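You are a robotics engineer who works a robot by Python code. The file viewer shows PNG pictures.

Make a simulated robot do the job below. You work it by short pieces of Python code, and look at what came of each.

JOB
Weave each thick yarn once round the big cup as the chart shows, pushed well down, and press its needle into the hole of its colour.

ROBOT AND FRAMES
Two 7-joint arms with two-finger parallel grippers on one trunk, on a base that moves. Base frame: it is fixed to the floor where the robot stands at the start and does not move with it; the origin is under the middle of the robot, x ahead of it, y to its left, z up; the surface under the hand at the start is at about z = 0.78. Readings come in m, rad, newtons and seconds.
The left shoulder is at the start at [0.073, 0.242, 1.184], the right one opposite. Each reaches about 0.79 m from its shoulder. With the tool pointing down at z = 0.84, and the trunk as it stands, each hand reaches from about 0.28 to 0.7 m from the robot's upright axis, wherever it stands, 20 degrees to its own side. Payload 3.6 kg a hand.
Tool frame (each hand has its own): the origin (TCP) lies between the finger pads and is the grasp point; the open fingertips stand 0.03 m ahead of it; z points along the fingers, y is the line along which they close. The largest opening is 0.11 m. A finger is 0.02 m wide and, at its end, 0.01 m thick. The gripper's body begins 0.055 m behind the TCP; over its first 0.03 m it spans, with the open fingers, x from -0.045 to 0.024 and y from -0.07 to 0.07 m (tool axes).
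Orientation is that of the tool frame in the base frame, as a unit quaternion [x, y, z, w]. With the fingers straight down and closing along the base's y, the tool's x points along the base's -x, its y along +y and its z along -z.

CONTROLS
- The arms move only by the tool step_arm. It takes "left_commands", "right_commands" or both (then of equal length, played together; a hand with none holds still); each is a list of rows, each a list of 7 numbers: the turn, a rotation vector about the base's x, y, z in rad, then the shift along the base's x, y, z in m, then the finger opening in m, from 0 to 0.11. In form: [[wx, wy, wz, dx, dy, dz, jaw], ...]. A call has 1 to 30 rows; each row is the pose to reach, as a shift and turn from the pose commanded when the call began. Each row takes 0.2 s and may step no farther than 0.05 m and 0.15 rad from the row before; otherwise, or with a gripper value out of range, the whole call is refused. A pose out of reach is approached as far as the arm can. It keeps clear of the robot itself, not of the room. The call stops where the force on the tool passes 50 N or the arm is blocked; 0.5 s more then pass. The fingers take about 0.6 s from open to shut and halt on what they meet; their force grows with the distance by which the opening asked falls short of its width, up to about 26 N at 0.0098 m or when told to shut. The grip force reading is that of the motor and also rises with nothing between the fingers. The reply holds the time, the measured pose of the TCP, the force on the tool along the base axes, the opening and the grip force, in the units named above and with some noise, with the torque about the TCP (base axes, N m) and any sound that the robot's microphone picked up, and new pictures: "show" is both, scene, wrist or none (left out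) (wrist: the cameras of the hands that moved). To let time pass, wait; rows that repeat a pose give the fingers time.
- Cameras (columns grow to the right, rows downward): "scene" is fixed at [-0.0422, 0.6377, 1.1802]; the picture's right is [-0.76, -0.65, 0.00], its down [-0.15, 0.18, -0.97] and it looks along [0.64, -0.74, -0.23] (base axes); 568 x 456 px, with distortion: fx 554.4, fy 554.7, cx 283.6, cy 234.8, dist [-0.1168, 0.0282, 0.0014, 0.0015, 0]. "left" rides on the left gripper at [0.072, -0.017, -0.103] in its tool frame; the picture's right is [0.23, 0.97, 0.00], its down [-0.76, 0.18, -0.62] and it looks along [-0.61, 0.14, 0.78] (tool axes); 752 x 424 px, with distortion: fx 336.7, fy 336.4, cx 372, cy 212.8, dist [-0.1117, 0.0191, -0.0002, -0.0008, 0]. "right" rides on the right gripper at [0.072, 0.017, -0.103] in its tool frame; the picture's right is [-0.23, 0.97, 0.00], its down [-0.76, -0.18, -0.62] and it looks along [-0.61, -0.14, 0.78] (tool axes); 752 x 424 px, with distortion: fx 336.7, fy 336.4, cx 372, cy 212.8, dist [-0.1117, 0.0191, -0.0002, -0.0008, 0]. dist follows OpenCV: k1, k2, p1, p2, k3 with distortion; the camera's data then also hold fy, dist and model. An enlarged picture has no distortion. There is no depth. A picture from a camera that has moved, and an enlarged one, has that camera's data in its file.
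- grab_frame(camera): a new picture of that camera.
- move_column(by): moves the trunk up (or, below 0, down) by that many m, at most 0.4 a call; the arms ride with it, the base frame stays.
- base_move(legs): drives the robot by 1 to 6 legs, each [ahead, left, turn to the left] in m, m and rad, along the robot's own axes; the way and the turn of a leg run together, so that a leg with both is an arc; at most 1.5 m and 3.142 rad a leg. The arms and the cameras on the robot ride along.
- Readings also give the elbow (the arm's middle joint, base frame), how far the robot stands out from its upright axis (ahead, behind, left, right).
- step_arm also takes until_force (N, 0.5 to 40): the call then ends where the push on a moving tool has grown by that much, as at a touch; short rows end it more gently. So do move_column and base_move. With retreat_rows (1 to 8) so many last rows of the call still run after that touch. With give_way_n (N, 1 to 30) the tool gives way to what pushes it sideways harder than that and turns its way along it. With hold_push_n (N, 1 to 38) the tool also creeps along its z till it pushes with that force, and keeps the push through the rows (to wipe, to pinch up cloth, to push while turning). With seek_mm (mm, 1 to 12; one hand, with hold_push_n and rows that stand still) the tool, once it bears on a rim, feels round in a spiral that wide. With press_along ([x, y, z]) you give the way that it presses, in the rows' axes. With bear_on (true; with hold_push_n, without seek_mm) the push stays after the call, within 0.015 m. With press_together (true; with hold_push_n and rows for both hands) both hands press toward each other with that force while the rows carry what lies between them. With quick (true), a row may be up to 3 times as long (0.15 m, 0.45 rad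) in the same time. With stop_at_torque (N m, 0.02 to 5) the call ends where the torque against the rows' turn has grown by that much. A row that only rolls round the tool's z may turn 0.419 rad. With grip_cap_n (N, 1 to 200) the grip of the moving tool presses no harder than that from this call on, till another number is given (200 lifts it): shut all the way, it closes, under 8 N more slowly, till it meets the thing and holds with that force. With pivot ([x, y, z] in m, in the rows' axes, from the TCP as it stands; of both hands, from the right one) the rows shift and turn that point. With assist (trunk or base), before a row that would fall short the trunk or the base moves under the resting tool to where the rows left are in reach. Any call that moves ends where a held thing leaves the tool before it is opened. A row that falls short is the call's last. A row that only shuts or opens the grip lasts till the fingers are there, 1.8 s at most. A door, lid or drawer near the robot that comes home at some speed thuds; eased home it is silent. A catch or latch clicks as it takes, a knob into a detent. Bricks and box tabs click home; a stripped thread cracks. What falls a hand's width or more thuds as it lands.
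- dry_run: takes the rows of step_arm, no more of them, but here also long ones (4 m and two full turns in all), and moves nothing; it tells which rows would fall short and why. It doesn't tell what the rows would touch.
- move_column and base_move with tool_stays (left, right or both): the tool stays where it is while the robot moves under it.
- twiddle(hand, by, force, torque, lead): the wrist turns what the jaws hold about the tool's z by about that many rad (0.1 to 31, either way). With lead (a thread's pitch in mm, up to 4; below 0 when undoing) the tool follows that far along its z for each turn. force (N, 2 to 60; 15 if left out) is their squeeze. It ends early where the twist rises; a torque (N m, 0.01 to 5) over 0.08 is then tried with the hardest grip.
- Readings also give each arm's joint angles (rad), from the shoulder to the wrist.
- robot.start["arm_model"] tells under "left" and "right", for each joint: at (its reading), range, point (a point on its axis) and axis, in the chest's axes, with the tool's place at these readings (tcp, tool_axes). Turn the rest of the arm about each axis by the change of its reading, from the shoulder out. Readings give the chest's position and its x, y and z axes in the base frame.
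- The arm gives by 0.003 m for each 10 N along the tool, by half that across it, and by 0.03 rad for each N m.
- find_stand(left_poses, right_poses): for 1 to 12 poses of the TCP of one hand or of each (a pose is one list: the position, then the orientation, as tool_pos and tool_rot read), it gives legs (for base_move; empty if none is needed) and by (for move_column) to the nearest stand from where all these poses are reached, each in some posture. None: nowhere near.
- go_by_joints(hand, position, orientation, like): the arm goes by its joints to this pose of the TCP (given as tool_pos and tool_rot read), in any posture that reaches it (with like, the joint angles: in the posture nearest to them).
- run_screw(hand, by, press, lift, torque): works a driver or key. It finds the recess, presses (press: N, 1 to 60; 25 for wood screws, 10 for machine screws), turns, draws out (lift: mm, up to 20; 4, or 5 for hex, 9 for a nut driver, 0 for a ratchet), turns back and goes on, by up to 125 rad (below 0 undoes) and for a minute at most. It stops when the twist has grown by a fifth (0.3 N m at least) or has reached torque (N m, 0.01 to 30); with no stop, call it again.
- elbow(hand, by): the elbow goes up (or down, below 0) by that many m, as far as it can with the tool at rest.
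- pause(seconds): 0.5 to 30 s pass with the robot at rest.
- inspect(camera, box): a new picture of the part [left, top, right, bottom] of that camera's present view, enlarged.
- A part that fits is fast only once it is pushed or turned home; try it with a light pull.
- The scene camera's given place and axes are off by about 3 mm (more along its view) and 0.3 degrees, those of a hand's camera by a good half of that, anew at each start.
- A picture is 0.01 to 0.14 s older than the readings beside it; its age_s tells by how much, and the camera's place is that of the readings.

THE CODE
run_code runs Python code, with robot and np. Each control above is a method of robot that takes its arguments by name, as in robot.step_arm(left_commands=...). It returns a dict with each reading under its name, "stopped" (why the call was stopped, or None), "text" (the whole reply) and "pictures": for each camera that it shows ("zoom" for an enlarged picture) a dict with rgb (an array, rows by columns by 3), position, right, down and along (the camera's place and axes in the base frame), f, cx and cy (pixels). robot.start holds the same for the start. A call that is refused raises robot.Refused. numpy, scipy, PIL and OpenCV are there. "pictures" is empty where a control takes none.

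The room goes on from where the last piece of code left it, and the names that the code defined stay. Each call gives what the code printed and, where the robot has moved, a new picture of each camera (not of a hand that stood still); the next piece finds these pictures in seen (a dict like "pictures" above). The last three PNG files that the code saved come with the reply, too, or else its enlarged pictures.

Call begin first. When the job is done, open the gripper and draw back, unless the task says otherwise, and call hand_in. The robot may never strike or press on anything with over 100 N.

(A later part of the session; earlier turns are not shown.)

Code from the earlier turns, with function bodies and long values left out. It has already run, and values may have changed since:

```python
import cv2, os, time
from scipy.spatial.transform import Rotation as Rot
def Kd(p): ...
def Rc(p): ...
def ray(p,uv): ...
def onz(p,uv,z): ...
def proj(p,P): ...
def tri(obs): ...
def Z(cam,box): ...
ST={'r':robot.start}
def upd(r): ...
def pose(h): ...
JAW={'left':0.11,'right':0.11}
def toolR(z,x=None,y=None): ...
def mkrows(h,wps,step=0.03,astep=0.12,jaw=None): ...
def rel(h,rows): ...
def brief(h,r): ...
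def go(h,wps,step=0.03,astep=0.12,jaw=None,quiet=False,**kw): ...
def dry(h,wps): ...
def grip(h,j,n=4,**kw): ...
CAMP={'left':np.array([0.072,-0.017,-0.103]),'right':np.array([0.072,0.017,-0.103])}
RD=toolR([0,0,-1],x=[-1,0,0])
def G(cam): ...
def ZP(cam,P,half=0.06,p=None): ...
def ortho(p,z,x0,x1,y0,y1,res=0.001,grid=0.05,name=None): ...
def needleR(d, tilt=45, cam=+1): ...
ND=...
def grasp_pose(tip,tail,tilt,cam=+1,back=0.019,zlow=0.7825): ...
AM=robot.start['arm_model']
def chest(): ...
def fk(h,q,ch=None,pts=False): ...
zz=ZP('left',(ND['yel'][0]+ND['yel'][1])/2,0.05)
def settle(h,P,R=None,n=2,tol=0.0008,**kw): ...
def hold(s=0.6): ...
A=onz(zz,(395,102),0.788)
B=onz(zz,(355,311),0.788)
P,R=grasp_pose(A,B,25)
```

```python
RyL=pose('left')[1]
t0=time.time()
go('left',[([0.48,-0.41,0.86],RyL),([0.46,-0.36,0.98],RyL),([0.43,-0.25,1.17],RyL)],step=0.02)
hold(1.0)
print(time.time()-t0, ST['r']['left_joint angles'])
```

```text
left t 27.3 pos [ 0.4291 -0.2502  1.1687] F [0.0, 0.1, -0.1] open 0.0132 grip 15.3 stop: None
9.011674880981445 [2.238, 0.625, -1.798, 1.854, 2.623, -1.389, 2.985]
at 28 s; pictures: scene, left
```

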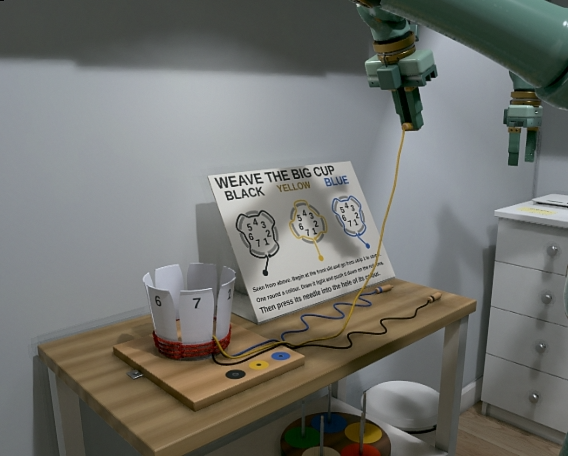

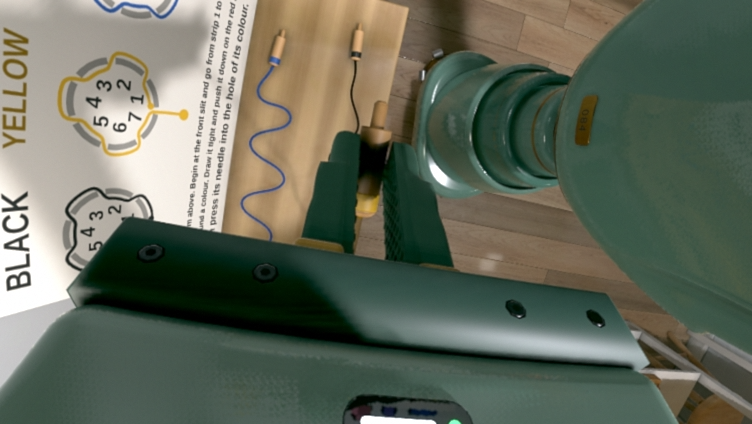

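```python
z1=Z('scene',[190,100,450,390])
R2=Rot.from_rotvec([0,0,-0.9])*RyL
go('left',[([0.40,-0.1,1.30],Rot.from_rotvec([0,0,-0.5])*RyL),([0.36,0.06,1.36],R2)],step=0.02)
hold(1.0)
print(ST['r']['left_joint angles'])
z2=ZP('scene',[0.53,0.08,0.86],0.10)
```

```text
left t 30.0 pos [ 0.4163 -0.1819  1.2294] F [0.2, 0.0, -0.2] open 0.0132 grip 15.6 stop: None
  SHORT 0.2806 0.676 t: 30.0
left_tool_pos: [0.4163, -0.1819, 1.2294]
left_tool_rot: [-0.567, 0.795, -0.13, -0.173]
left_ft_force: [0.2, 0.0, -0.2]
left_moment: [0.02, 0.03, 0.0]
left_opening: 0.0132
left_gripper_force: 15.6
left_joint angles: [2.08, 0.764, -1.417, 1.775, 2.876, -1.943, 3.021]
left_elbow: [0.294, 0.1209
[2.08, 0.764, -1.417, 1.775, 2.875, -1.941, 3.019]
at 31 s; pictures: scene, left, 056_zoom.png, 060_zoom.png
```

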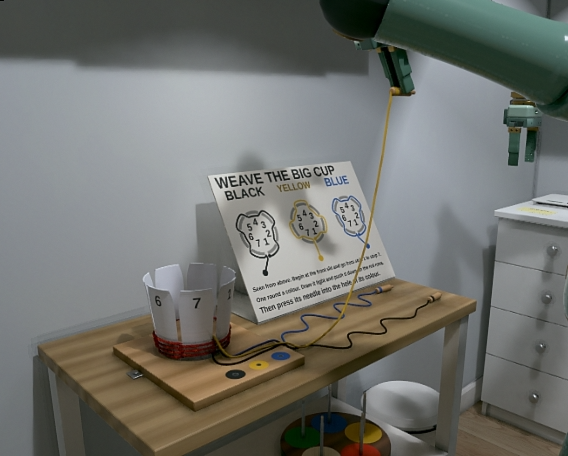

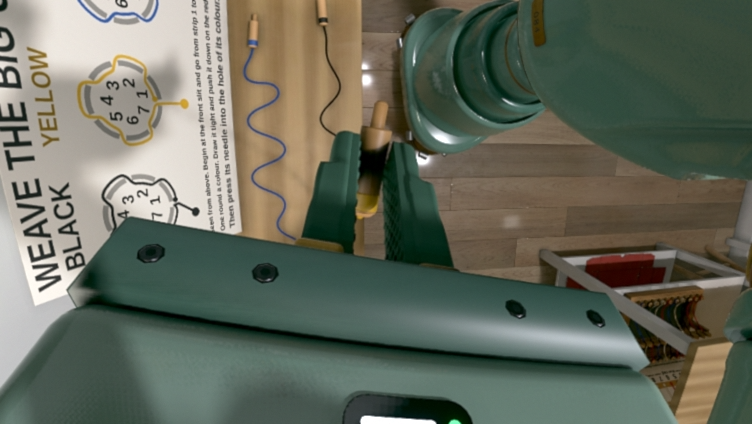

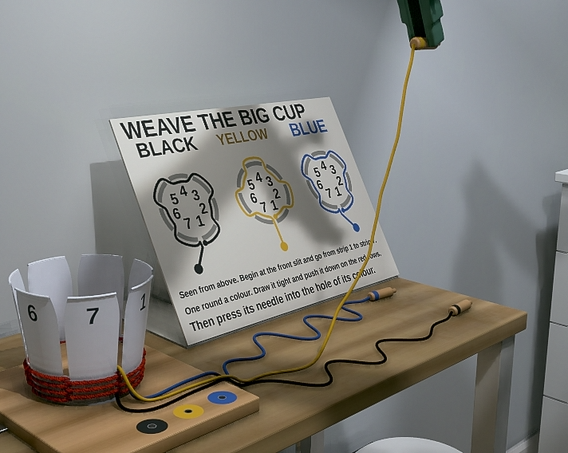

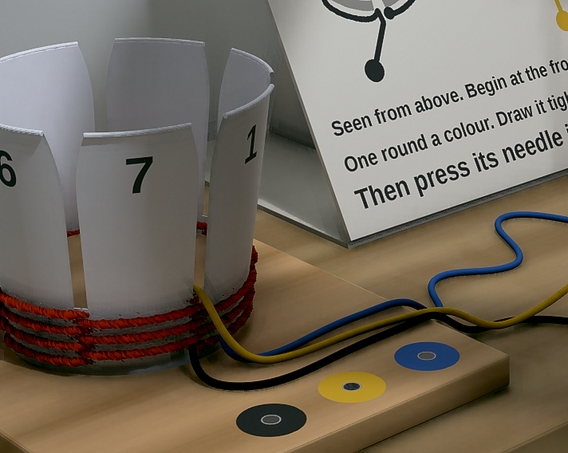

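```python
from scipy.optimize import least_squares
def lim(h): return np.array(AM[h]['range'])
def ik(h,P,R=None,q0=None,ch=None,wc=0.02,wq=0.02):
    L=lim(h);mid=L.mean(1);half=(L[:,1]-L[:,0])/2
    q0=np.array(ST['r'][h+'_joint angles']) if q0 is None else np.array(q0)
    q0=np.clip(q0,L[:,0]+0.021,L[:,1]-0.021)
    def f(q):
        p,Rt=fk(h,q,ch);e=[(p-P)*10]
        if R is not None: e.append((Rot.from_matrix(Rt)*R.inv()).as_rotvec()*2)
        e.append(wc*((q-mid)/half)**3);e.append(wq*(q-q0));return np.concatenate(e)
    s=least_squares(f,q0,bounds=(L[:,0]+0.02,L[:,1]-0.02));p,Rt=fk(h,s.x,ch)
    return s.x,np.linalg.norm(p-P),Rot.from_matrix(Rt)
def ok(h,wps,verbose=True):
    rows=mkrows(h,wps,0.15,0.45)
    if len(rows)>30: rows=mkrows(h,wps,1,1)[:30]
    t=robot.dry_run(**{h+'_commands':rel(h,rows)})['text']
    g='every row is in reach' in t
    if not g and verbose: print(t)
    return g
def sgo(h,wps,**kw):
    if not ok(h,wps): raise RuntimeError('not in reach')
    return go(h,wps,**kw)
q,e,R=ik('left',np.array([0.37,0.06,1.36]),wc=0.1,wq=0.05);print(q,e,R.as_matrix())
print(ok('left',[([0.40,-0.1,1.28],None),([0.37,0.06,1.36],R)]), ok('left',[([0.37,0.06,1.36],R)]))
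```

```text
[ 2.1182  1.5619 -0.9401  2.0991  2.3718 -1.7495  2.1777] 0.0002365857041885799 [[-0.4496 -0.3681  0.8139]
 [-0.8606  0.4225 -0.2843]
 [-0.2392 -0.8283 -0.5067]]
left hand would fall short: row 1, 2 (row 1: joint 5, 7 at its end (1 is at the shoulder); short by 0.096 m and 0.0 rad; another posture of the arm reaches the last pose; with assist the robot looks for a place from which the rows are in reach)
False True
at 32 s; pictures: scene
```

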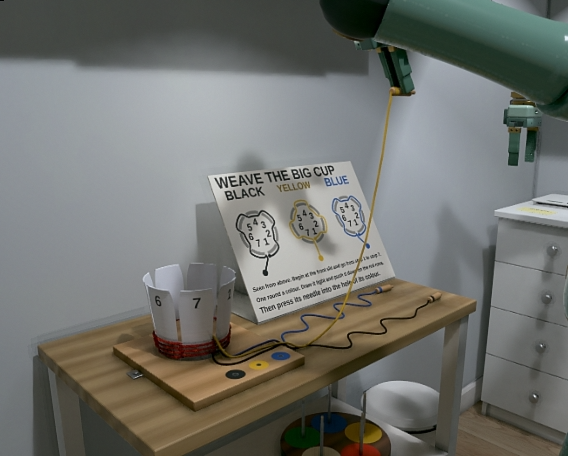

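```python
sgo('left',[([0.37,0.06,1.36],R)],step=0.02,astep=0.06)
hold(1.0)
sgo('left',[([0.36,0.14,1.38],R)],step=0.015,astep=0.06)
hold(1.0)
print(ST['r']['left_joint angles'])
z2=ZP('scene',[0.53,0.08,0.86],0.10)
```

```text
left t 36.5 pos [0.3718 0.0587 1.3598] F [-0.7, -0.3, 0.1] open 0.0132 grip 15.3 stop: None
left t 39.2 pos [0.3606 0.142  1.3796] F [-0.4, 0.3, -0.5] open 0.0132 grip 15.2 stop: None
[2.306, 1.609, -1.094, 1.85, 2.498, -1.901, 1.979]
at 40 s; pictures: scene, left, 072_zoom.png
```

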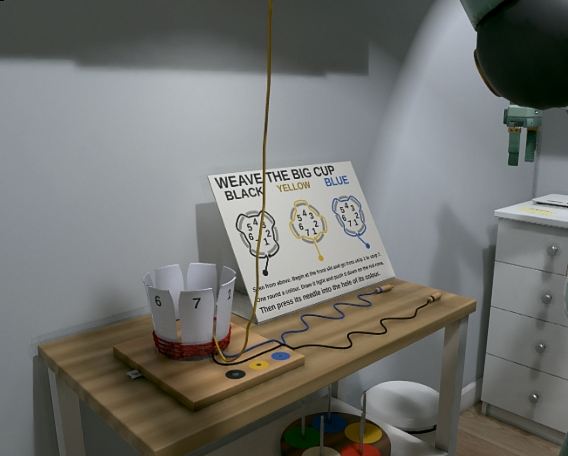

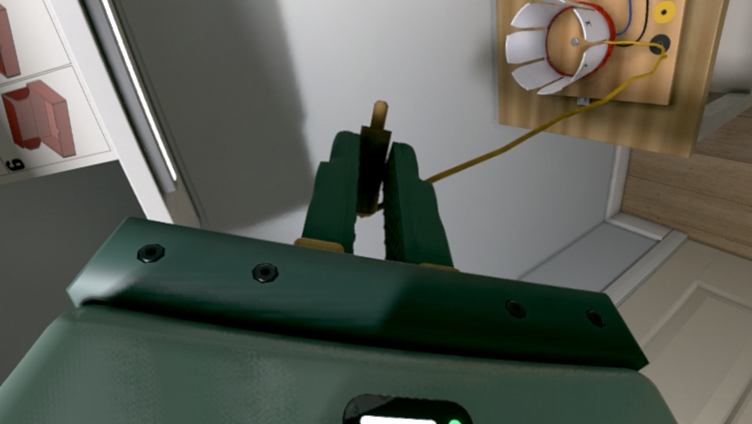

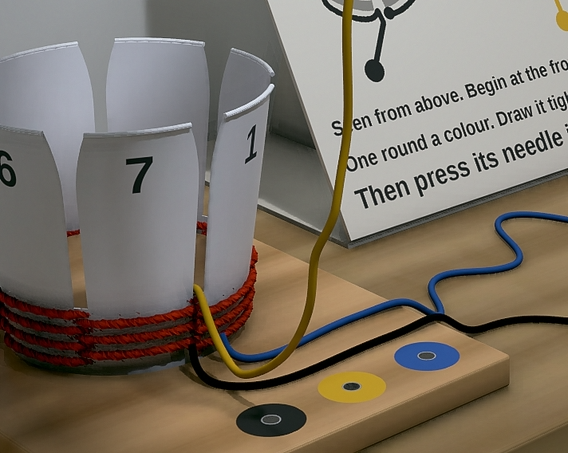

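```python
P,R=grasp_pose(*ND['blk'],0,cam=-1)
print(ok('right',[(P+[0,0,0.15],R),(P,R)]))
sgo('right',[(P+[0,-0.03,0.2],R),(P+[0,0,0.04],R)],jaw=0.04)
hold()
zz=ZP('right',(ND['blk'][0]+ND['blk'][1])/2,0.05)
print(proj(zz,ND['blk']), ST['r']['right_joint angles'])
```

```text
True
right t 45.2 pos [ 0.4276 -0.3894  0.8529] F [0.4, 0.2, -0.2] open 0.0399 grip 0.1 stop: None
[[394.5881 305.4441]
 [348.2084 114.859 ]] [1.415, 0.417, -1.745, 1.747, -2.358, 1.593, -0.604]
at 46 s; pictures: scene, right, 079_zoom.png
```

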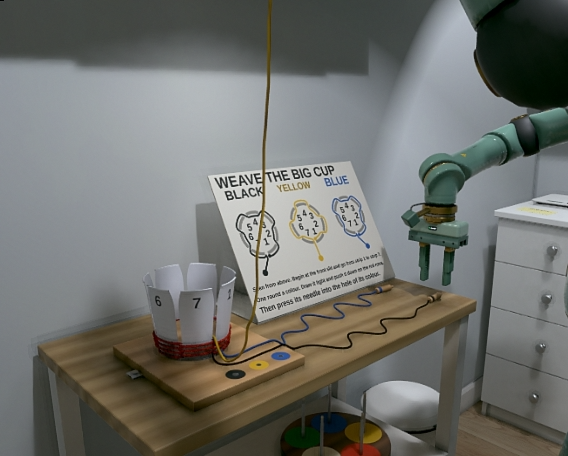

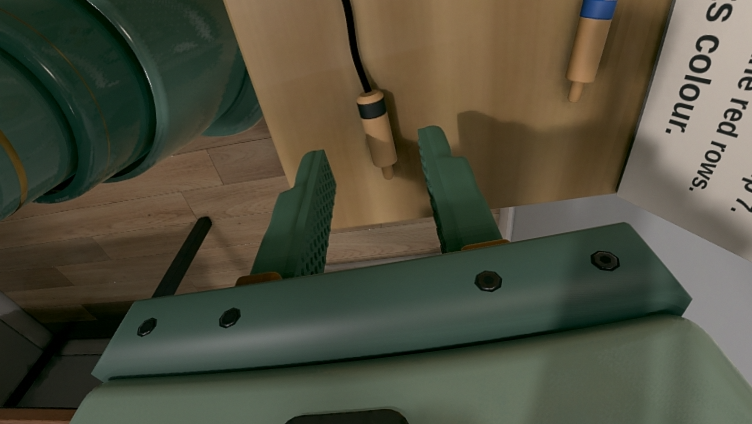

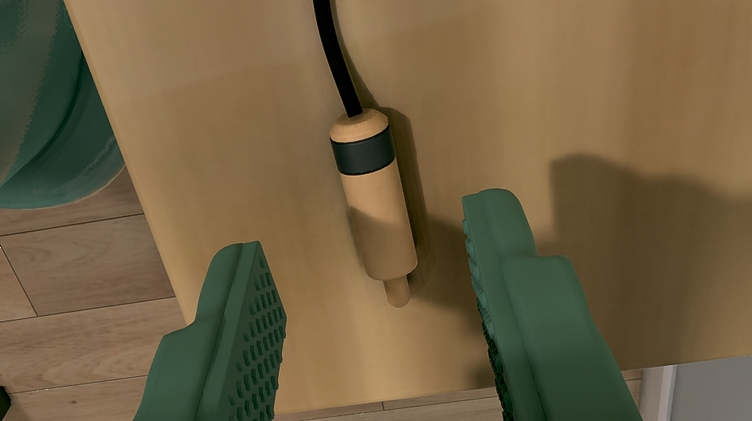

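```python
settle('right',P+[0,0,0.015],R)
go('right',[(P+[0,0,0.0],R)],step=0.005,until_force=4)
grip('right',0.0,n=3,grip_cap_n=15)
RbR=R
wp=[([0.43,-0.385,0.87],R),([0.48,-0.30,1.08],R),([0.52,-0.2,1.20],R)]
print(ok('right',wp))
sgo('right',wp,step=0.02); hold(1)
```

```text
right t 48.7 pos [ 0.4251 -0.3891  0.8125] F [-0.2, -0.6, -0.4] open 0.0399 grip 0.1 stop: None
right t 50.7 pos [ 0.4256 -0.3883  0.8123] F [-0.7, 0.2, 2.0] open 0.0127 grip 15.1 stop: None
right hand would fall short: row 5 (row 5: joint 2 at its end (1 is at the shoulder); short by 0.011 m and 0.0 rad; no clear posture reaches the last pose from here; it does with the base 0.1 m ahead and 0.0 to the left; it does with the tool turned by [0.175, -0.192, 0.0] rad about the base axes; with assist the robot looks for a place from which the rows are in reach)
False
right hand would fall short: row 5 (row 5: joint 2 at its end (1 is at the shoulder); short by 0.011 m and 0.0 rad; no clear posture reaches the last pose from here; it does with the base 0.1 m ahead and 0.0 to the left; it does with the tool turned by [0.175, -0.192, 0.0] rad about the base axes; with assist the robot looks for a place from which the rows are in reach)
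Traceback (most recent call last):
  File "code20", line 8, in <module>
    sgo('right',wp,step=0.02); hold(1)
    ~~~^^^^^^^^^^^^^^^^^^^^^^
  File "code17", line 22, in sgo
    if not ok(h,wps): raise RuntimeError('not in reach')
                      ^^^^^^^^^^^^^^^^^^^^^^^^^^^^^^^^^^
RuntimeError: not in reach
at 51 s; pictures: scene, right
```

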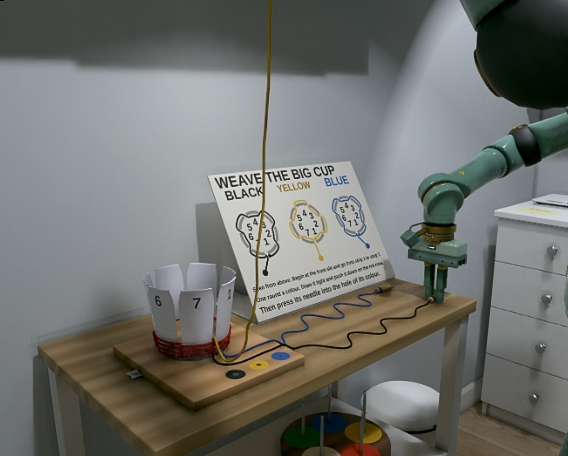

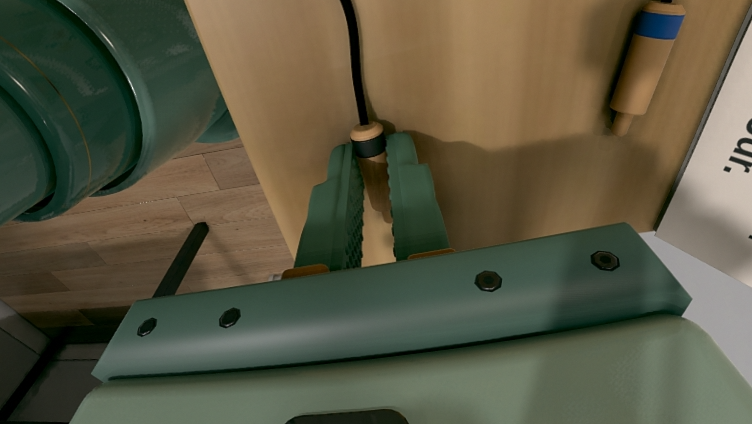

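```python
Rt=Rot.from_rotvec([0.45,-0.35,0])*RbR
wp=[([0.43,-0.385,0.87],RbR),([0.49,-0.30,1.08],Rt),([0.54,-0.17,1.24],Rt)]
sgo('right',wp,step=0.02); hold(1)
```

```text
right t 56.5 pos [ 0.5414 -0.169   1.2406] F [0.1, -0.8, 0.0] open 0.0127 grip 15.4 stop: None
at 58 s; pictures: scene, right
```

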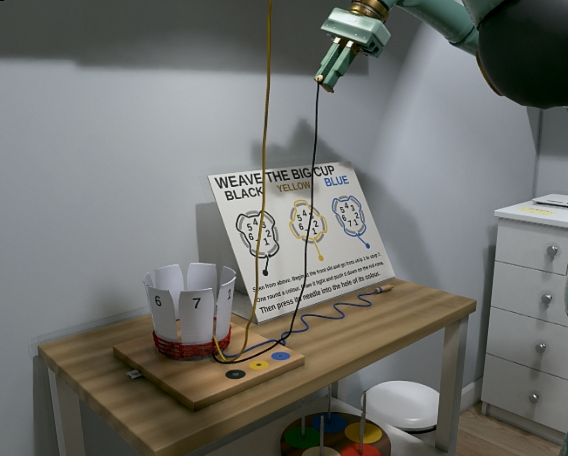

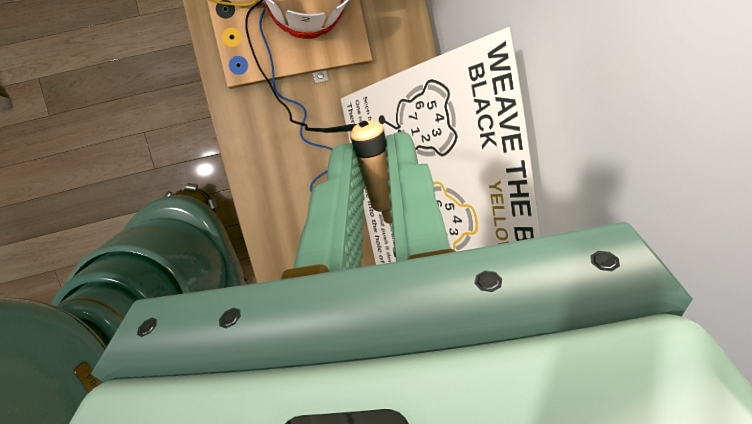

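```python
wp=[([0.57,-0.16,1.18],Rt),([0.52,-0.2,1.10],RbR),([0.56,-0.27,1.0],RbR),([0.54,-0.32,0.91],RbR),([0.49,-0.35,0.85],RbR),([0.488,-0.385,0.822],RbR)]
sgo('right',wp,step=0.02); hold(0.5)
go('right',[([0.488,-0.385,0.8125],RbR)],step=0.004,until_force=3)
```

```text
right t 64.6 pos [ 0.4869 -0.3841  0.8239] F [0.0, -0.5, -0.3] open 0.0127 grip 15.3 stop: None
right t 66.5 pos [ 0.4871 -0.3859  0.8135] F [0.0, 0.4, 1.1] open 0.0127 grip 15.0 stop: stopped in row 3 (right hand): the force on the tool changed by as much as was asked; the commanded pose now lies on the row's line, as far along as the tool got
at 66 s; pictures: scene, right
```

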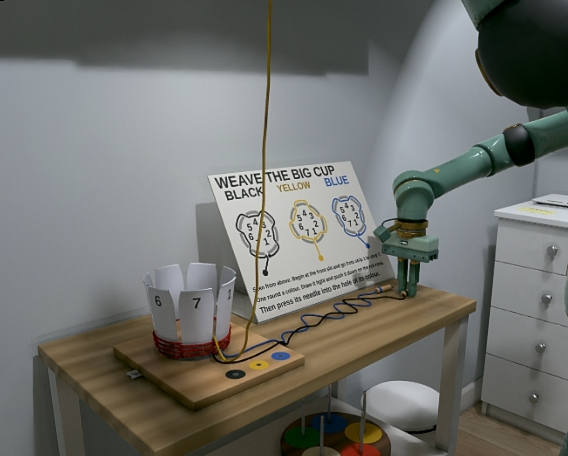

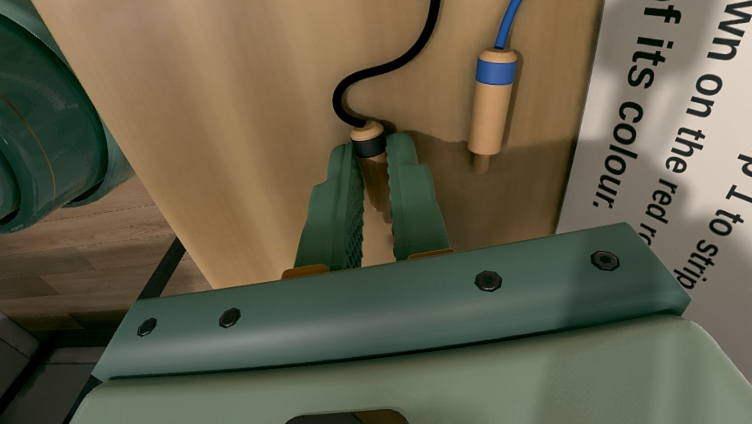

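```python
grip('right',0.04,n=3)
sgo('right',[([0.487,-0.386,0.90],RbR),([0.42,-0.55,1.08],RbR)]); hold(0.5)
ortho(G('scene'),0.783,0.33,0.68,-0.52,0.32,0.0007,name='o1.png')
z=ZP('scene',[0.5,-0.15,0.79],0.17)
```

```text
right t 67.4 pos [ 0.4877 -0.386   0.8126] F [0.5, 0.2, 0.7] open 0.0399 grip 0.0 stop: None
right t 70.4 pos [ 0.4209 -0.5475  1.0786] F [0.7, 0.8, 0.4] open 0.0399 grip 0.0 stop: None
at 71 s; pictures: scene, right, o1.png
```

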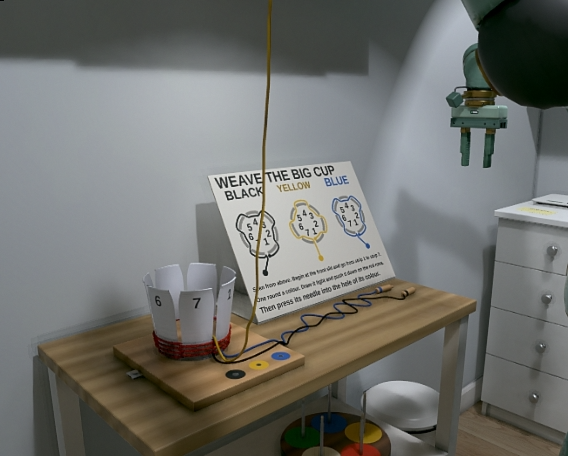

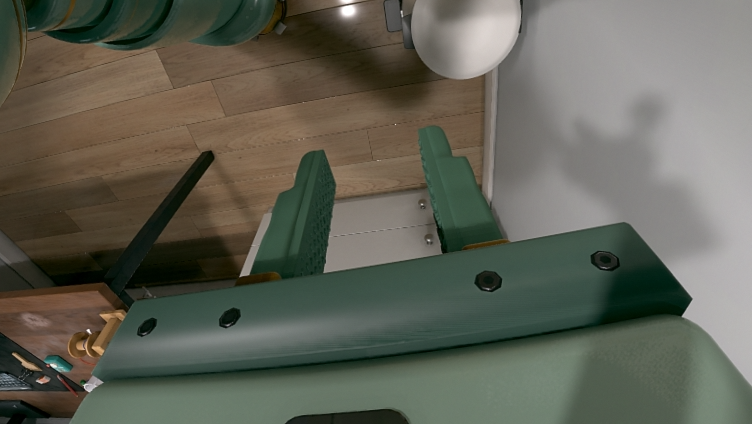

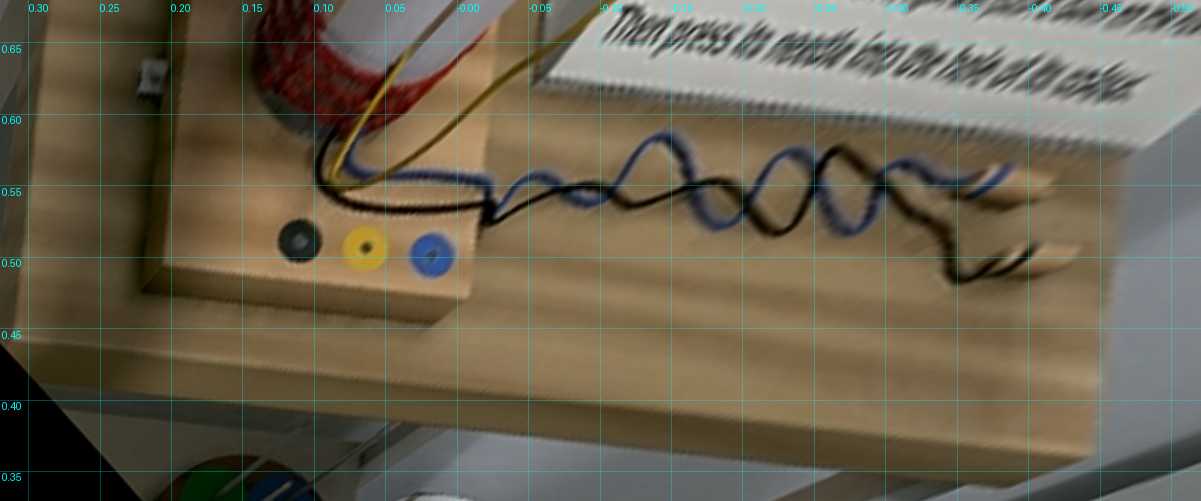

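```python
Rh=pose('left')[1]
def slerp(Ra,Rb,t): return Rot.from_rotvec((Rb*Ra.inv()).as_rotvec()*t)*Ra
Ry1=Rot.from_rotvec([0,0,-0.15])*RyL
wp=[([0.38,0.06,1.33],slerp(Rh,Ry1,0.15)),([0.42,-0.08,1.24],slerp(Rh,Ry1,0.5)),([0.44,-0.17,1.14],slerp(Rh,Ry1,0.8)),([0.47,-0.22,1.05],Ry1)]
sgo('left',wp,step=0.02,astep=0.08); hold(0.8)
z=ZP('scene',[0.5,0.02,0.81],0.12)
```

```text
left t 76.9 pos [ 0.4692 -0.2208  1.05  ] F [-0.5, 0.3, 0.0] open 0.0132 grip 15.1 stop: None
at 78 s; pictures: scene, left, 110_zoom.png
```

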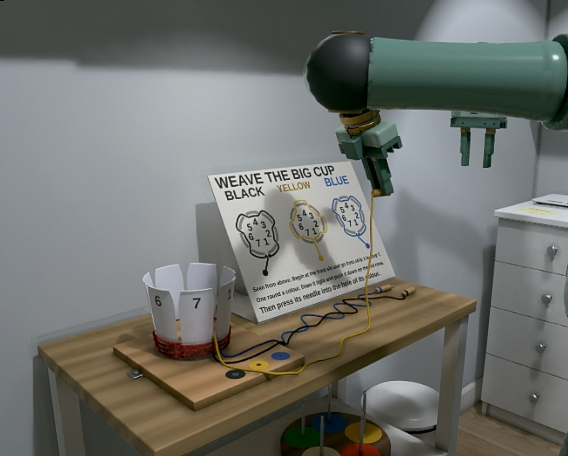

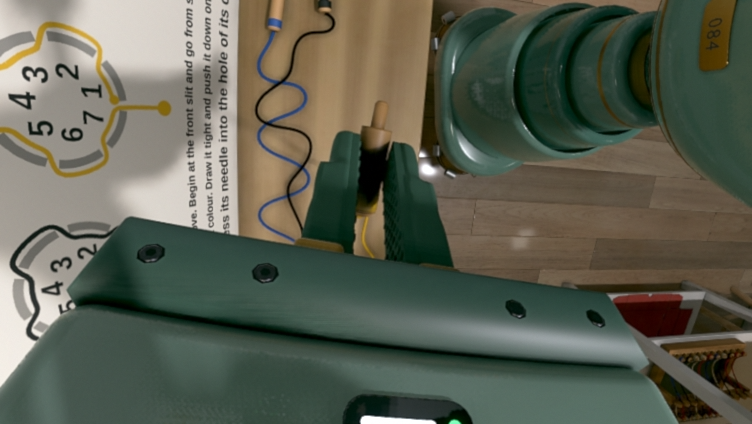

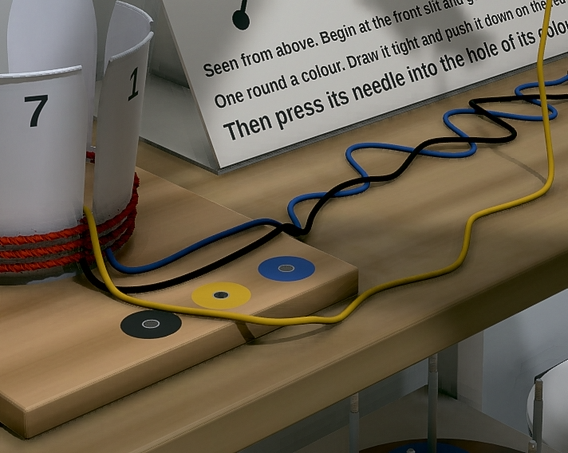

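```python
wp=[([0.46,-0.27,0.96],RyL),([0.42,-0.31,0.89],RyL),([0.44,-0.34,0.85],RyL),([0.43,-0.37,0.825],RyL)]
sgo('left',wp,step=0.02,astep=0.08); hold(0.5)
go('left',[([0.43,-0.37,0.814],RyL)],step=0.004,until_force=3)
grip('left',0.04,n=3)
sgo('left',[([0.43,-0.365,0.87],RyL)]); hold(0.5)
```

```text
left t 81.7 pos [ 0.4307 -0.3704  0.8238] F [-1.1, 0.5, -0.7] open 0.0132 grip 15.5 stop: None
left t 83.1 pos [ 0.4308 -0.3703  0.8169] F [-0.2, 1.1, 0.8] open 0.0132 grip 15.0 stop: None
left t 84.1 pos [ 0.4296 -0.3697  0.8172] F [-0.6, -0.7, -0.1] open 0.0397 grip 0.2 stop: None
left t 85.0 pos [ 0.4294 -0.365   0.8685] F [-0.4, -0.1, -0.2] open 0.0397 grip 0.2 stop: None
at 85 s; pictures: scene, left
```

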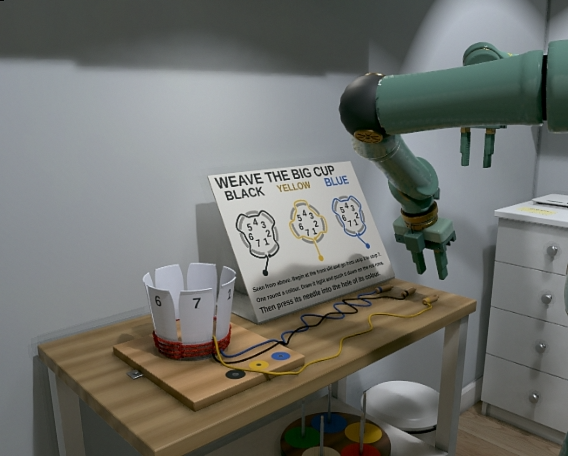

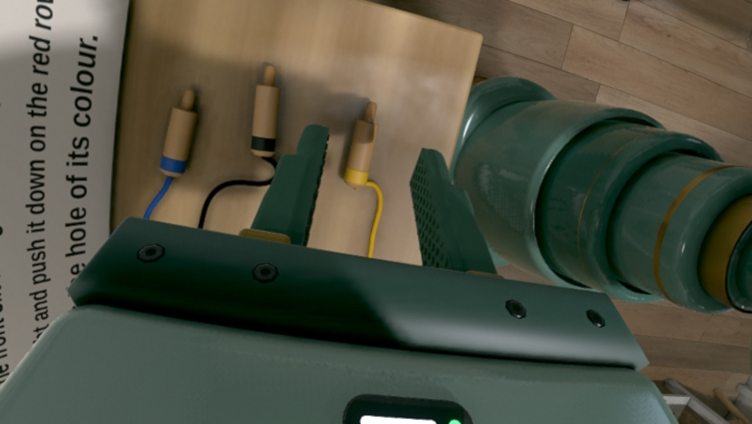

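```python
sgo('left',[([0.42,-0.30,1.0],RyL),([0.38,-0.10,1.10],RD)])
def base_to(x,y,th=0.0,**kw):
    bx,by,bt=ST['r']['robot x, y, heading']; d=np.array([x-bx,y-by]); c,s=np.cos(bt),np.sin(bt)
    r=upd(robot.base_move(legs=[[float(c*d[0]+s*d[1]),float(-s*d[0]+c*d[1]),float(th-bt)]],**kw)); print('base',r['robot x, y, heading'],r['stopped']); return r
base_to(0.03,0.0)
print(ST['r']['text'])
def iks(h,P,R,n=30,ch=None):
    L=lim(h);out=[];rng=np.random.default_rng(0)
    for i in range(n):
        q,e,Rr=ik(h,np.array(P),R,q0=rng.uniform(L[:,0],L[:,1]),ch=ch,wq=0.0,wc=0.05)
        ea=(Rr*R.inv()).magnitude()
        if e<0.002 and ea<0.02 and not any(np.abs(q-o).max()<0.25 for o in out): out.append(q)
    for q in out: print(q.round(2),'margin',round(float(np.minimum(q-L[:,0],L[:,1]-q).min()),2),'elbow',fk(h,q,ch,True)[2][3].round(2))
    return out
Pb,Rb=grasp_pose(np.array([0.4858,-0.419,0.788]),np.array([0.488,-0.366,0.788]),45)
print('grasp');o=iks('right',Pb,Rb)
RW=needleR([1,0.3],55)
print('weave');o=iks('right',[0.62,0.05,1.35],RW)
```

```text
left t 89.4 pos [ 0.3798 -0.0994  1.1013] F [-0.5, -0.3, -0.3] open 0.0397 grip 0.1 stop: None
base [0.0334, -0.0025, -0.006] None
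t: 91.5
left_tool_pos: [0.4137, 0.2131, 1.1017]
left_tool_rot: [0.002, 1.0, 0.002, 0.0]
left_ft_force: [-1.2, 0.0, -0.8]
left_moment: [-0.01, -0.02, 0.04]
left_opening: 0.0397
left_gripper_force: 0.0
left_joint angles: [2.203, 0.934, -1.843, 2.196, 2.468, -1.838, 1.789]
left_elbow: [0.2869, 0.4717, 1.298]
right_tool_pos: [0.4522, -0.2358, 1.08]
right_tool_rot: [0.726, 0.687, -0.003, 0.0]
right_ft_force: [0.3, 1.1, -0.8]
right_moment: [-0.03, -0.01, -0.04]
right_opening: 0.0399
right_gripper_force: 0.1
right_joint angles: [1.937, 0.944, -1.641, 2.061, -2.039, 1.977, -1.051]
right_elbow: [0.2996, -0.4831, 1.2526]
trunk travel left (down, up): [-0.321, 0.442]
robot x, y, heading: [0.0334, -0.0025, -0.006]
stands out: [0.477, 0.289, 0.546, 0.539]
chest position: [0.0796, -0.0027, 1.2079]
chest axes: [[0.9915, -0.0016, -0.1298], [0.0013, 1.0, -0.0019], [0.1298, 0.0017, 0.9915]]
grasp
[ 0.39  0.01 -0.04  1.53  1.57  2.23  0.68] margin 0.41 elbow [ 0.21 -0.25  0.91]
[ 1.56  0.58 -2.26  1.53 -2.62  1.85  2.21] margin 0.24 elbow [ 0.37 -0.4   1.15]
[ 0.39  0.02 -0.05  1.53  0.03 -2.24 -0.86] margin 0.42 elbow [ 0.21 -0.25  0.91]
[ 1.24  0.7  -1.75  1.53  1.58 -2.21  0.27] margin 0.65 elbow [ 0.33 -0.42  1.09]
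weave
[ 1.68 -0.27 -0.5   1.29  2.61  2.27 -0.34] margin 0.13 elbow [ 0.4  -0.15  1.22]
[ 2.35  0.11 -1.64  1.29 -2.13  1.38  0.63] margin 0.51 elbow [ 0.35 -0.25  1.39]
[ 2.1   0.08 -1.27  1.29  1.61 -1.71 -1.69] margin 0.48 elbow [ 0.38 -0.24  1.34]
at 92 s; pictures: scene, right, left
```

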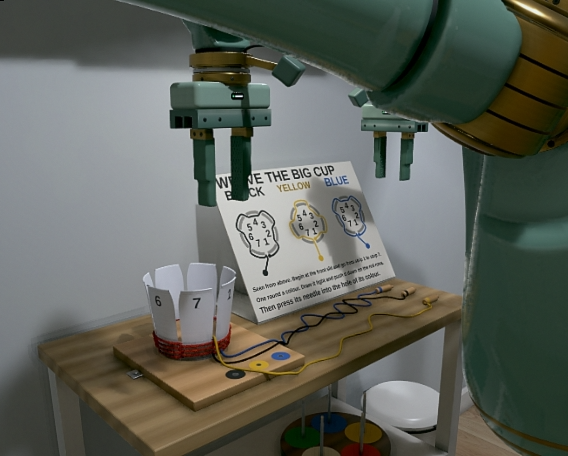

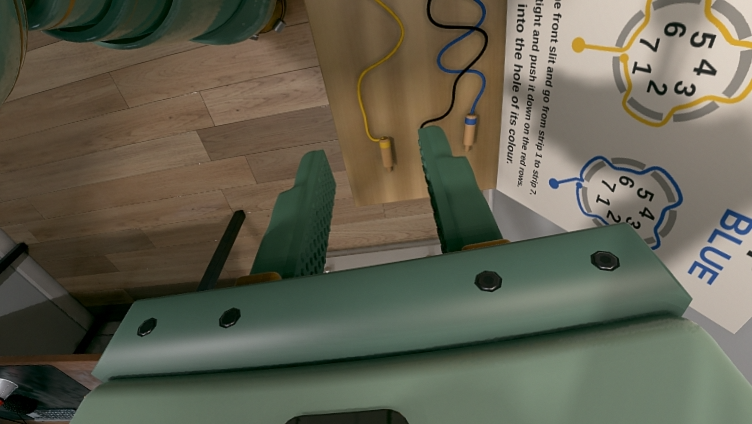

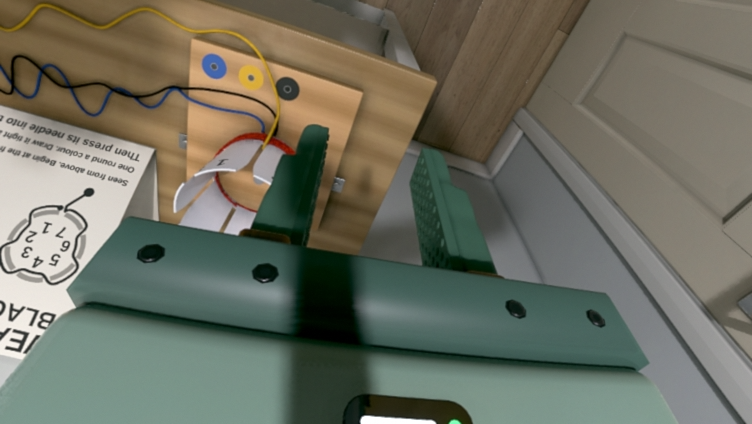

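```python
CC=np.array([0.617,0.1035]); TH0=173.8
CAMAX={'left':np.array([[0.23,0.97,0],[-0.76,0.18,-0.62],[-0.61,0.14,0.78]]),'right':np.array([[-0.23,0.97,0],[-0.76,-0.18,-0.62],[-0.61,-0.14,0.78]])}
def lookpose(h,T,dist,az,el,up=0.30,side=0.0,roll=0):
    az,el=np.radians(az),np.radians(el)
    u=np.array([np.cos(az)*np.cos(el),np.sin(az)*np.cos(el),np.sin(el)]);C=np.array(T)+dist*u
    A=CAMAX[h];v=A[2]-up*A[1]+side*A[0];v/=np.linalg.norm(v)
    B1=toolR(v,x=[1,0,0]);B2=toolR(-u,x=[np.cos(az),np.sin(az),-1e-3] if el>1.2 else [0,0,-1])
    R=Rot.from_rotvec(-u*np.radians(roll))*B2*B1.inv()
    return C-R.apply(CAMP[h]),R
CT=np.array([0.617,0.1035,0.85])
PL,RL=lookpose('left',CT,0.46,158,52);print(PL)
sgo('left',[(PL,RL)],jaw=0.11)
R1=toolR([0,0,-1],x=[1,0,0])
wp=[([0.45,-0.28,1.05],R1),([0.47,-0.33,0.98],needleR([0,-1],20)),(Pb+[0,0,0.05],Rb)]
sgo('right',wp,jaw=0.04);hold()
print(ST['r']['right_joint angles'])
zz=ZP('right',[0.487,-0.392,0.788],0.05)
```

```text
[0.4488 0.1799 1.1331]
left t 93.6 pos [0.4479 0.1774 1.1317] F [1.1, -0.7, 0.4] open 0.11 grip 0.1 stop: None
right t 101.6 pos [ 0.486  -0.3688  0.8585] F [0.1, -0.3, -0.5] open 0.0399 grip 0.0 stop: None
[1.607, 0.677, -2.142, 1.672, -2.751, 2.066, 2.068]
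at 102 s; pictures: scene, right, left, 132_zoom.png
```

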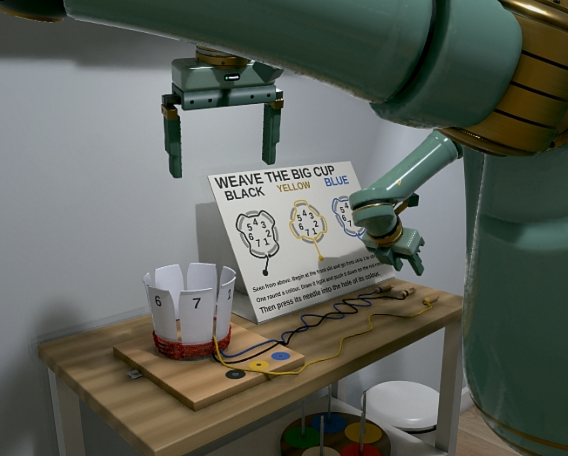

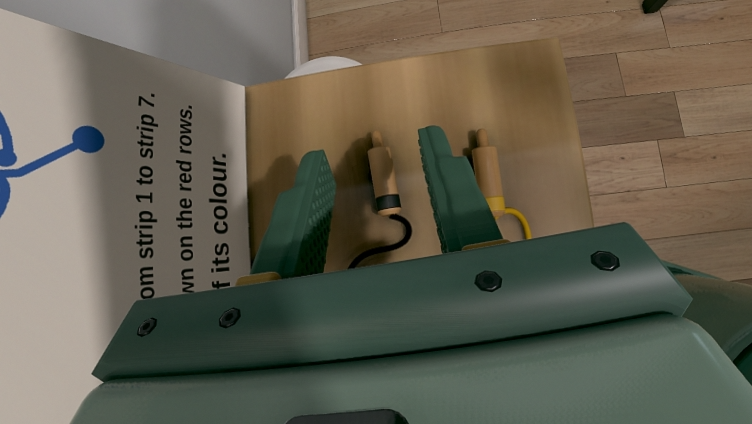

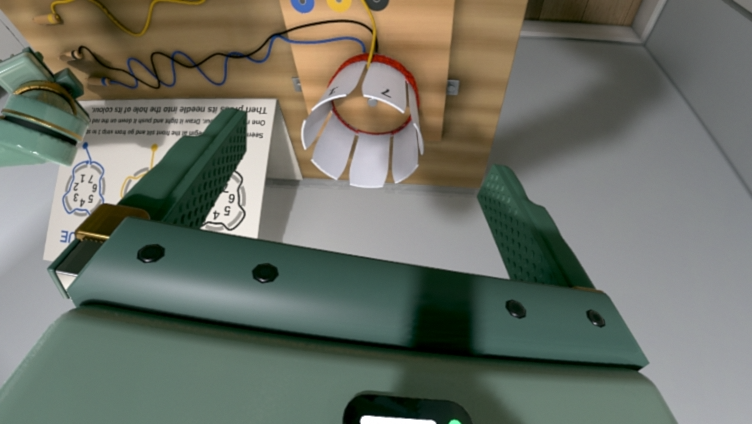

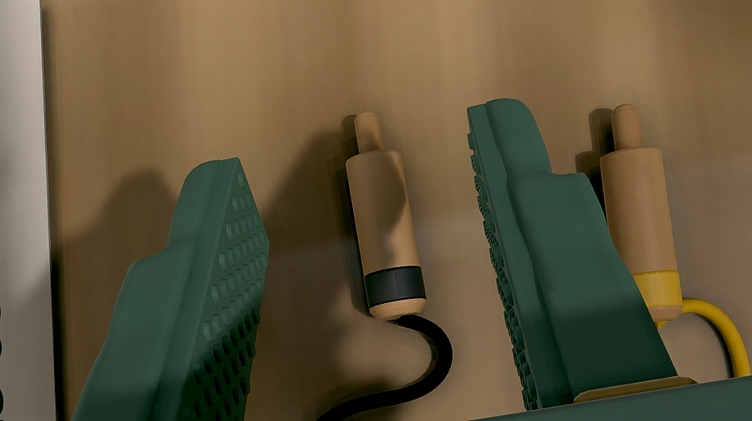

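```python
A=onz(zz,(366,112),0.788);B=onz(zz,(399,319),0.788);print(A,B,np.linalg.norm(A-B))
def pick(h,A,B,tilt=45,back=0.019):
    P,R=grasp_pose(A,B,tilt,back=back)
    go(h,[(P+[0,0,0.015],R)],step=0.015,quiet=True);hold(0.5);settle(h,P+[0,0,0.012],R)
    p,_=pose(h)
    r=go(h,[(p-[0,0,0.018],R)],step=0.002,until_force=3)
    p,_=pose(h);print('touch',p,'plan',P)
    if r['stopped']: upd(robot.step_arm(**{h+'_commands':[[0,0,0,0,0,0.001,JAW[h]]]*2}))
    grip(h,0.0,n=3,grip_cap_n=200);hold(0.5)
    p,R=pose(h)
    return R.inv().apply(A-p),R.inv().apply(B-p)
NT=pick('right',A,B);print(NT)
```

```text
[ 0.4834 -0.418   0.788 ] [ 0.4862 -0.3655  0.788 ] 0.05263533346046078
right t 107.7 pos [ 0.4856 -0.3711  0.8084] F [-0.8, 0.4, 1.2] open 0.0399 grip 0.1 stop: stopped in row 10 (right hand): the force on the tool changed by as much as was asked; the commanded pose now lies on the row's line, as far along as the tool got
touch [ 0.4856 -0.3711  0.8084] plan [ 0.4859 -0.3703  0.8108]
right t 109.6 pos [ 0.4854 -0.3705  0.8079] F [0.5, -0.2, 0.4] open 0.0131 grip 26.0 stop: None
(array([ 0.0195, -0.0004,  0.0478]), array([-0.0176, -0.0005,  0.0105]))
at 110 s; pictures: scene, right
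```

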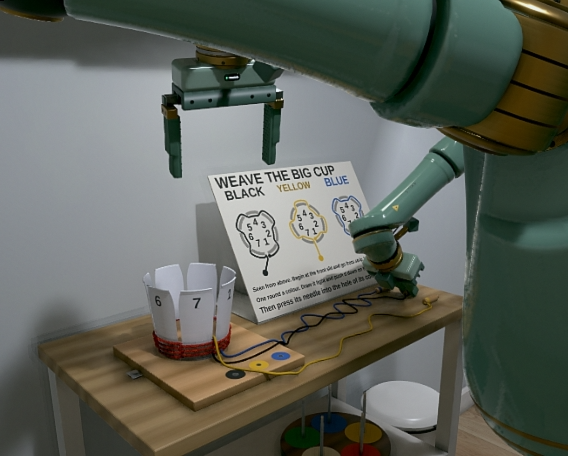

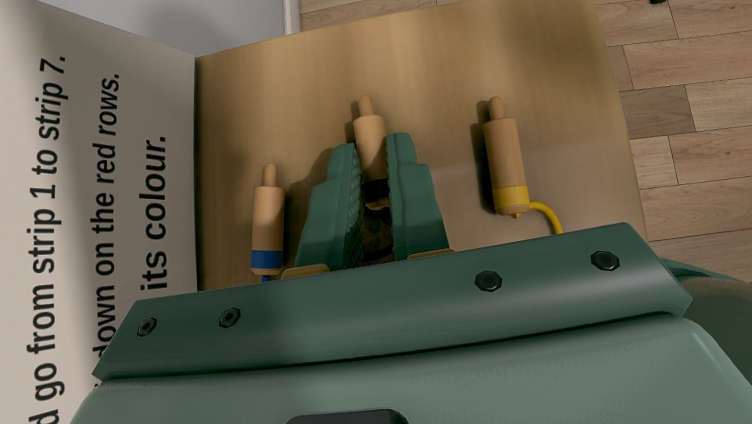

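```python
def tail(h='right'):
    p,R=pose(h);return p+R.apply(NT[1])
def TW(T,R): return (np.array(T,float)-R.apply(NT[1]),R)
RW=needleR([1,0.2],55)
def views(half=0.10,T=CT,cams=('left','scene'),name='v.png'):
    ims=[];out={}
    for c in cams:
        p=G(c);uv=proj(p,T)[0];d=(np.array(T)-p['position'])@p['along'];s=half*p['f']/d;H,W=p['rgb'].shape[:2]
        b=[max(0,uv[0]-s*1.15),max(0,uv[1]-s),min(W,uv[0]+s*1.15),min(H,uv[1]+s)]
        if d<0 or b[2]-b[0]<10 or b[3]-b[1]<10: print(c,'not in view');continue
        out[c]=Z(c,[int(round(x)) for x in b])
    return out
wp=[(pose('right')[0]+[0,0.005,0.05],pose('right')[1]),TW([0.49,-0.30,0.98],needleR([0.3,-1],35)),TW([0.53,-0.22,1.15],needleR([1,-0.5],45)),TW([0.57,-0.12,1.30],RW),TW([0.58,-0.05,1.36],RW)]
sgo('right',wp,step=0.02,astep=0.08);hold(1)
print(tail(),ST['r']['right_joint angles'])
V=views()
```

```text
right t 118.6 pos [ 0.5804 -0.051   1.3796] F [-0.9, -0.3, -0.1] open 0.0131 grip 26.7 stop: None
[ 0.5788 -0.0507  1.359 ] [2.431, 0.386, -1.6, 1.574, -2.169, 1.557, 0.613]
at 120 s; pictures: scene, right, 148_zoom.png, 150_zoom.png
```

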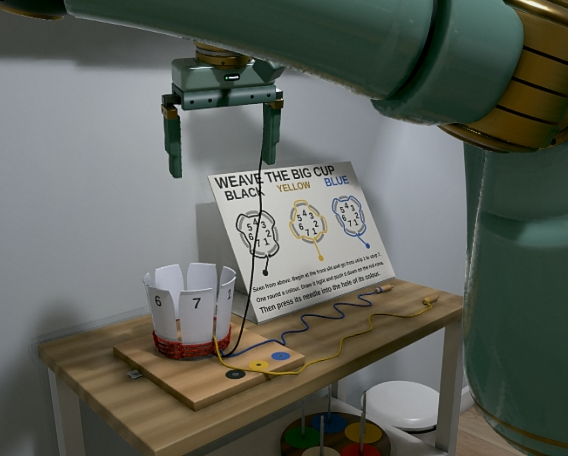

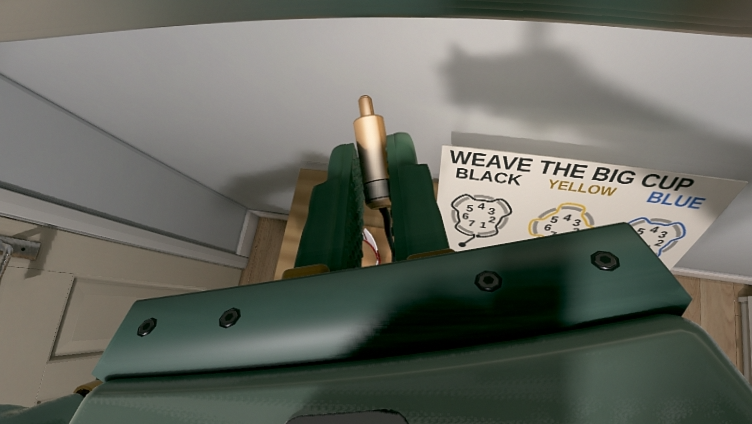

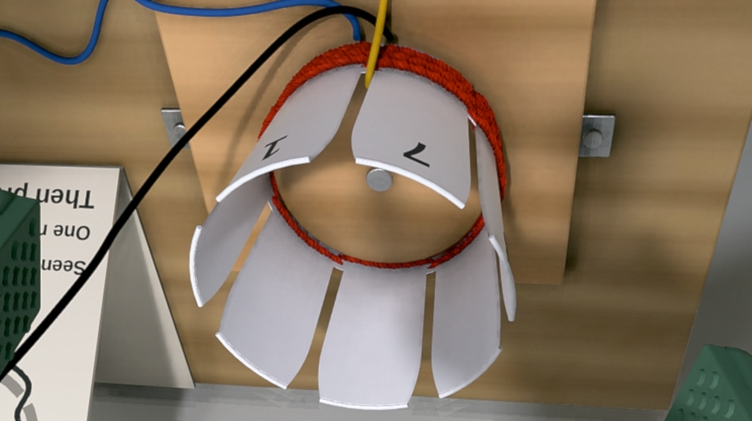

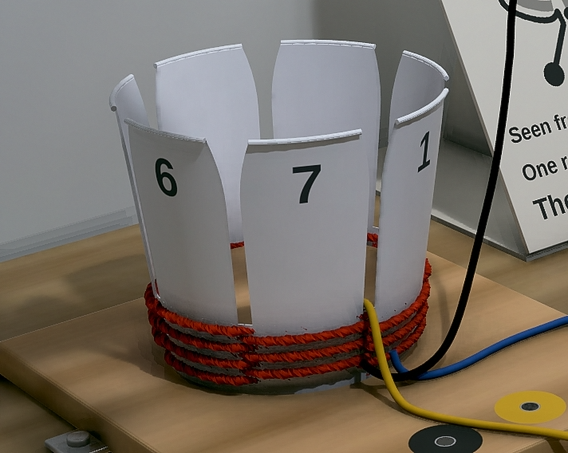

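```python
def mv(pts,R=None,step=0.012,v=True,h='right',**kw):
    R=RW if R is None else R
    r=sgo(h,[TW(p,R) for p in pts],step=step,astep=0.08,quiet=True,**kw)
    if r['stopped']: print(r['stopped'])
    r=hold(0.8);print('tail',tail(h),'F',r[h+'_ft_force'])
    if v: return views()
V=mv([[0.60,0.0,1.385],[0.64,0.02,1.39]])
```

```text
stopped in row 10 (right hand): the force on the tool passed its limit at 56 N (the readings are from after the stop); the commanded pose is now the measured one
tail [0.6257 0.0154 1.3865] F [-1.8, 0.1, -2.5]
at 123 s; hardest force stop 56 N; pictures: scene, right, 156_zoom.png, 158_zoom.png
```

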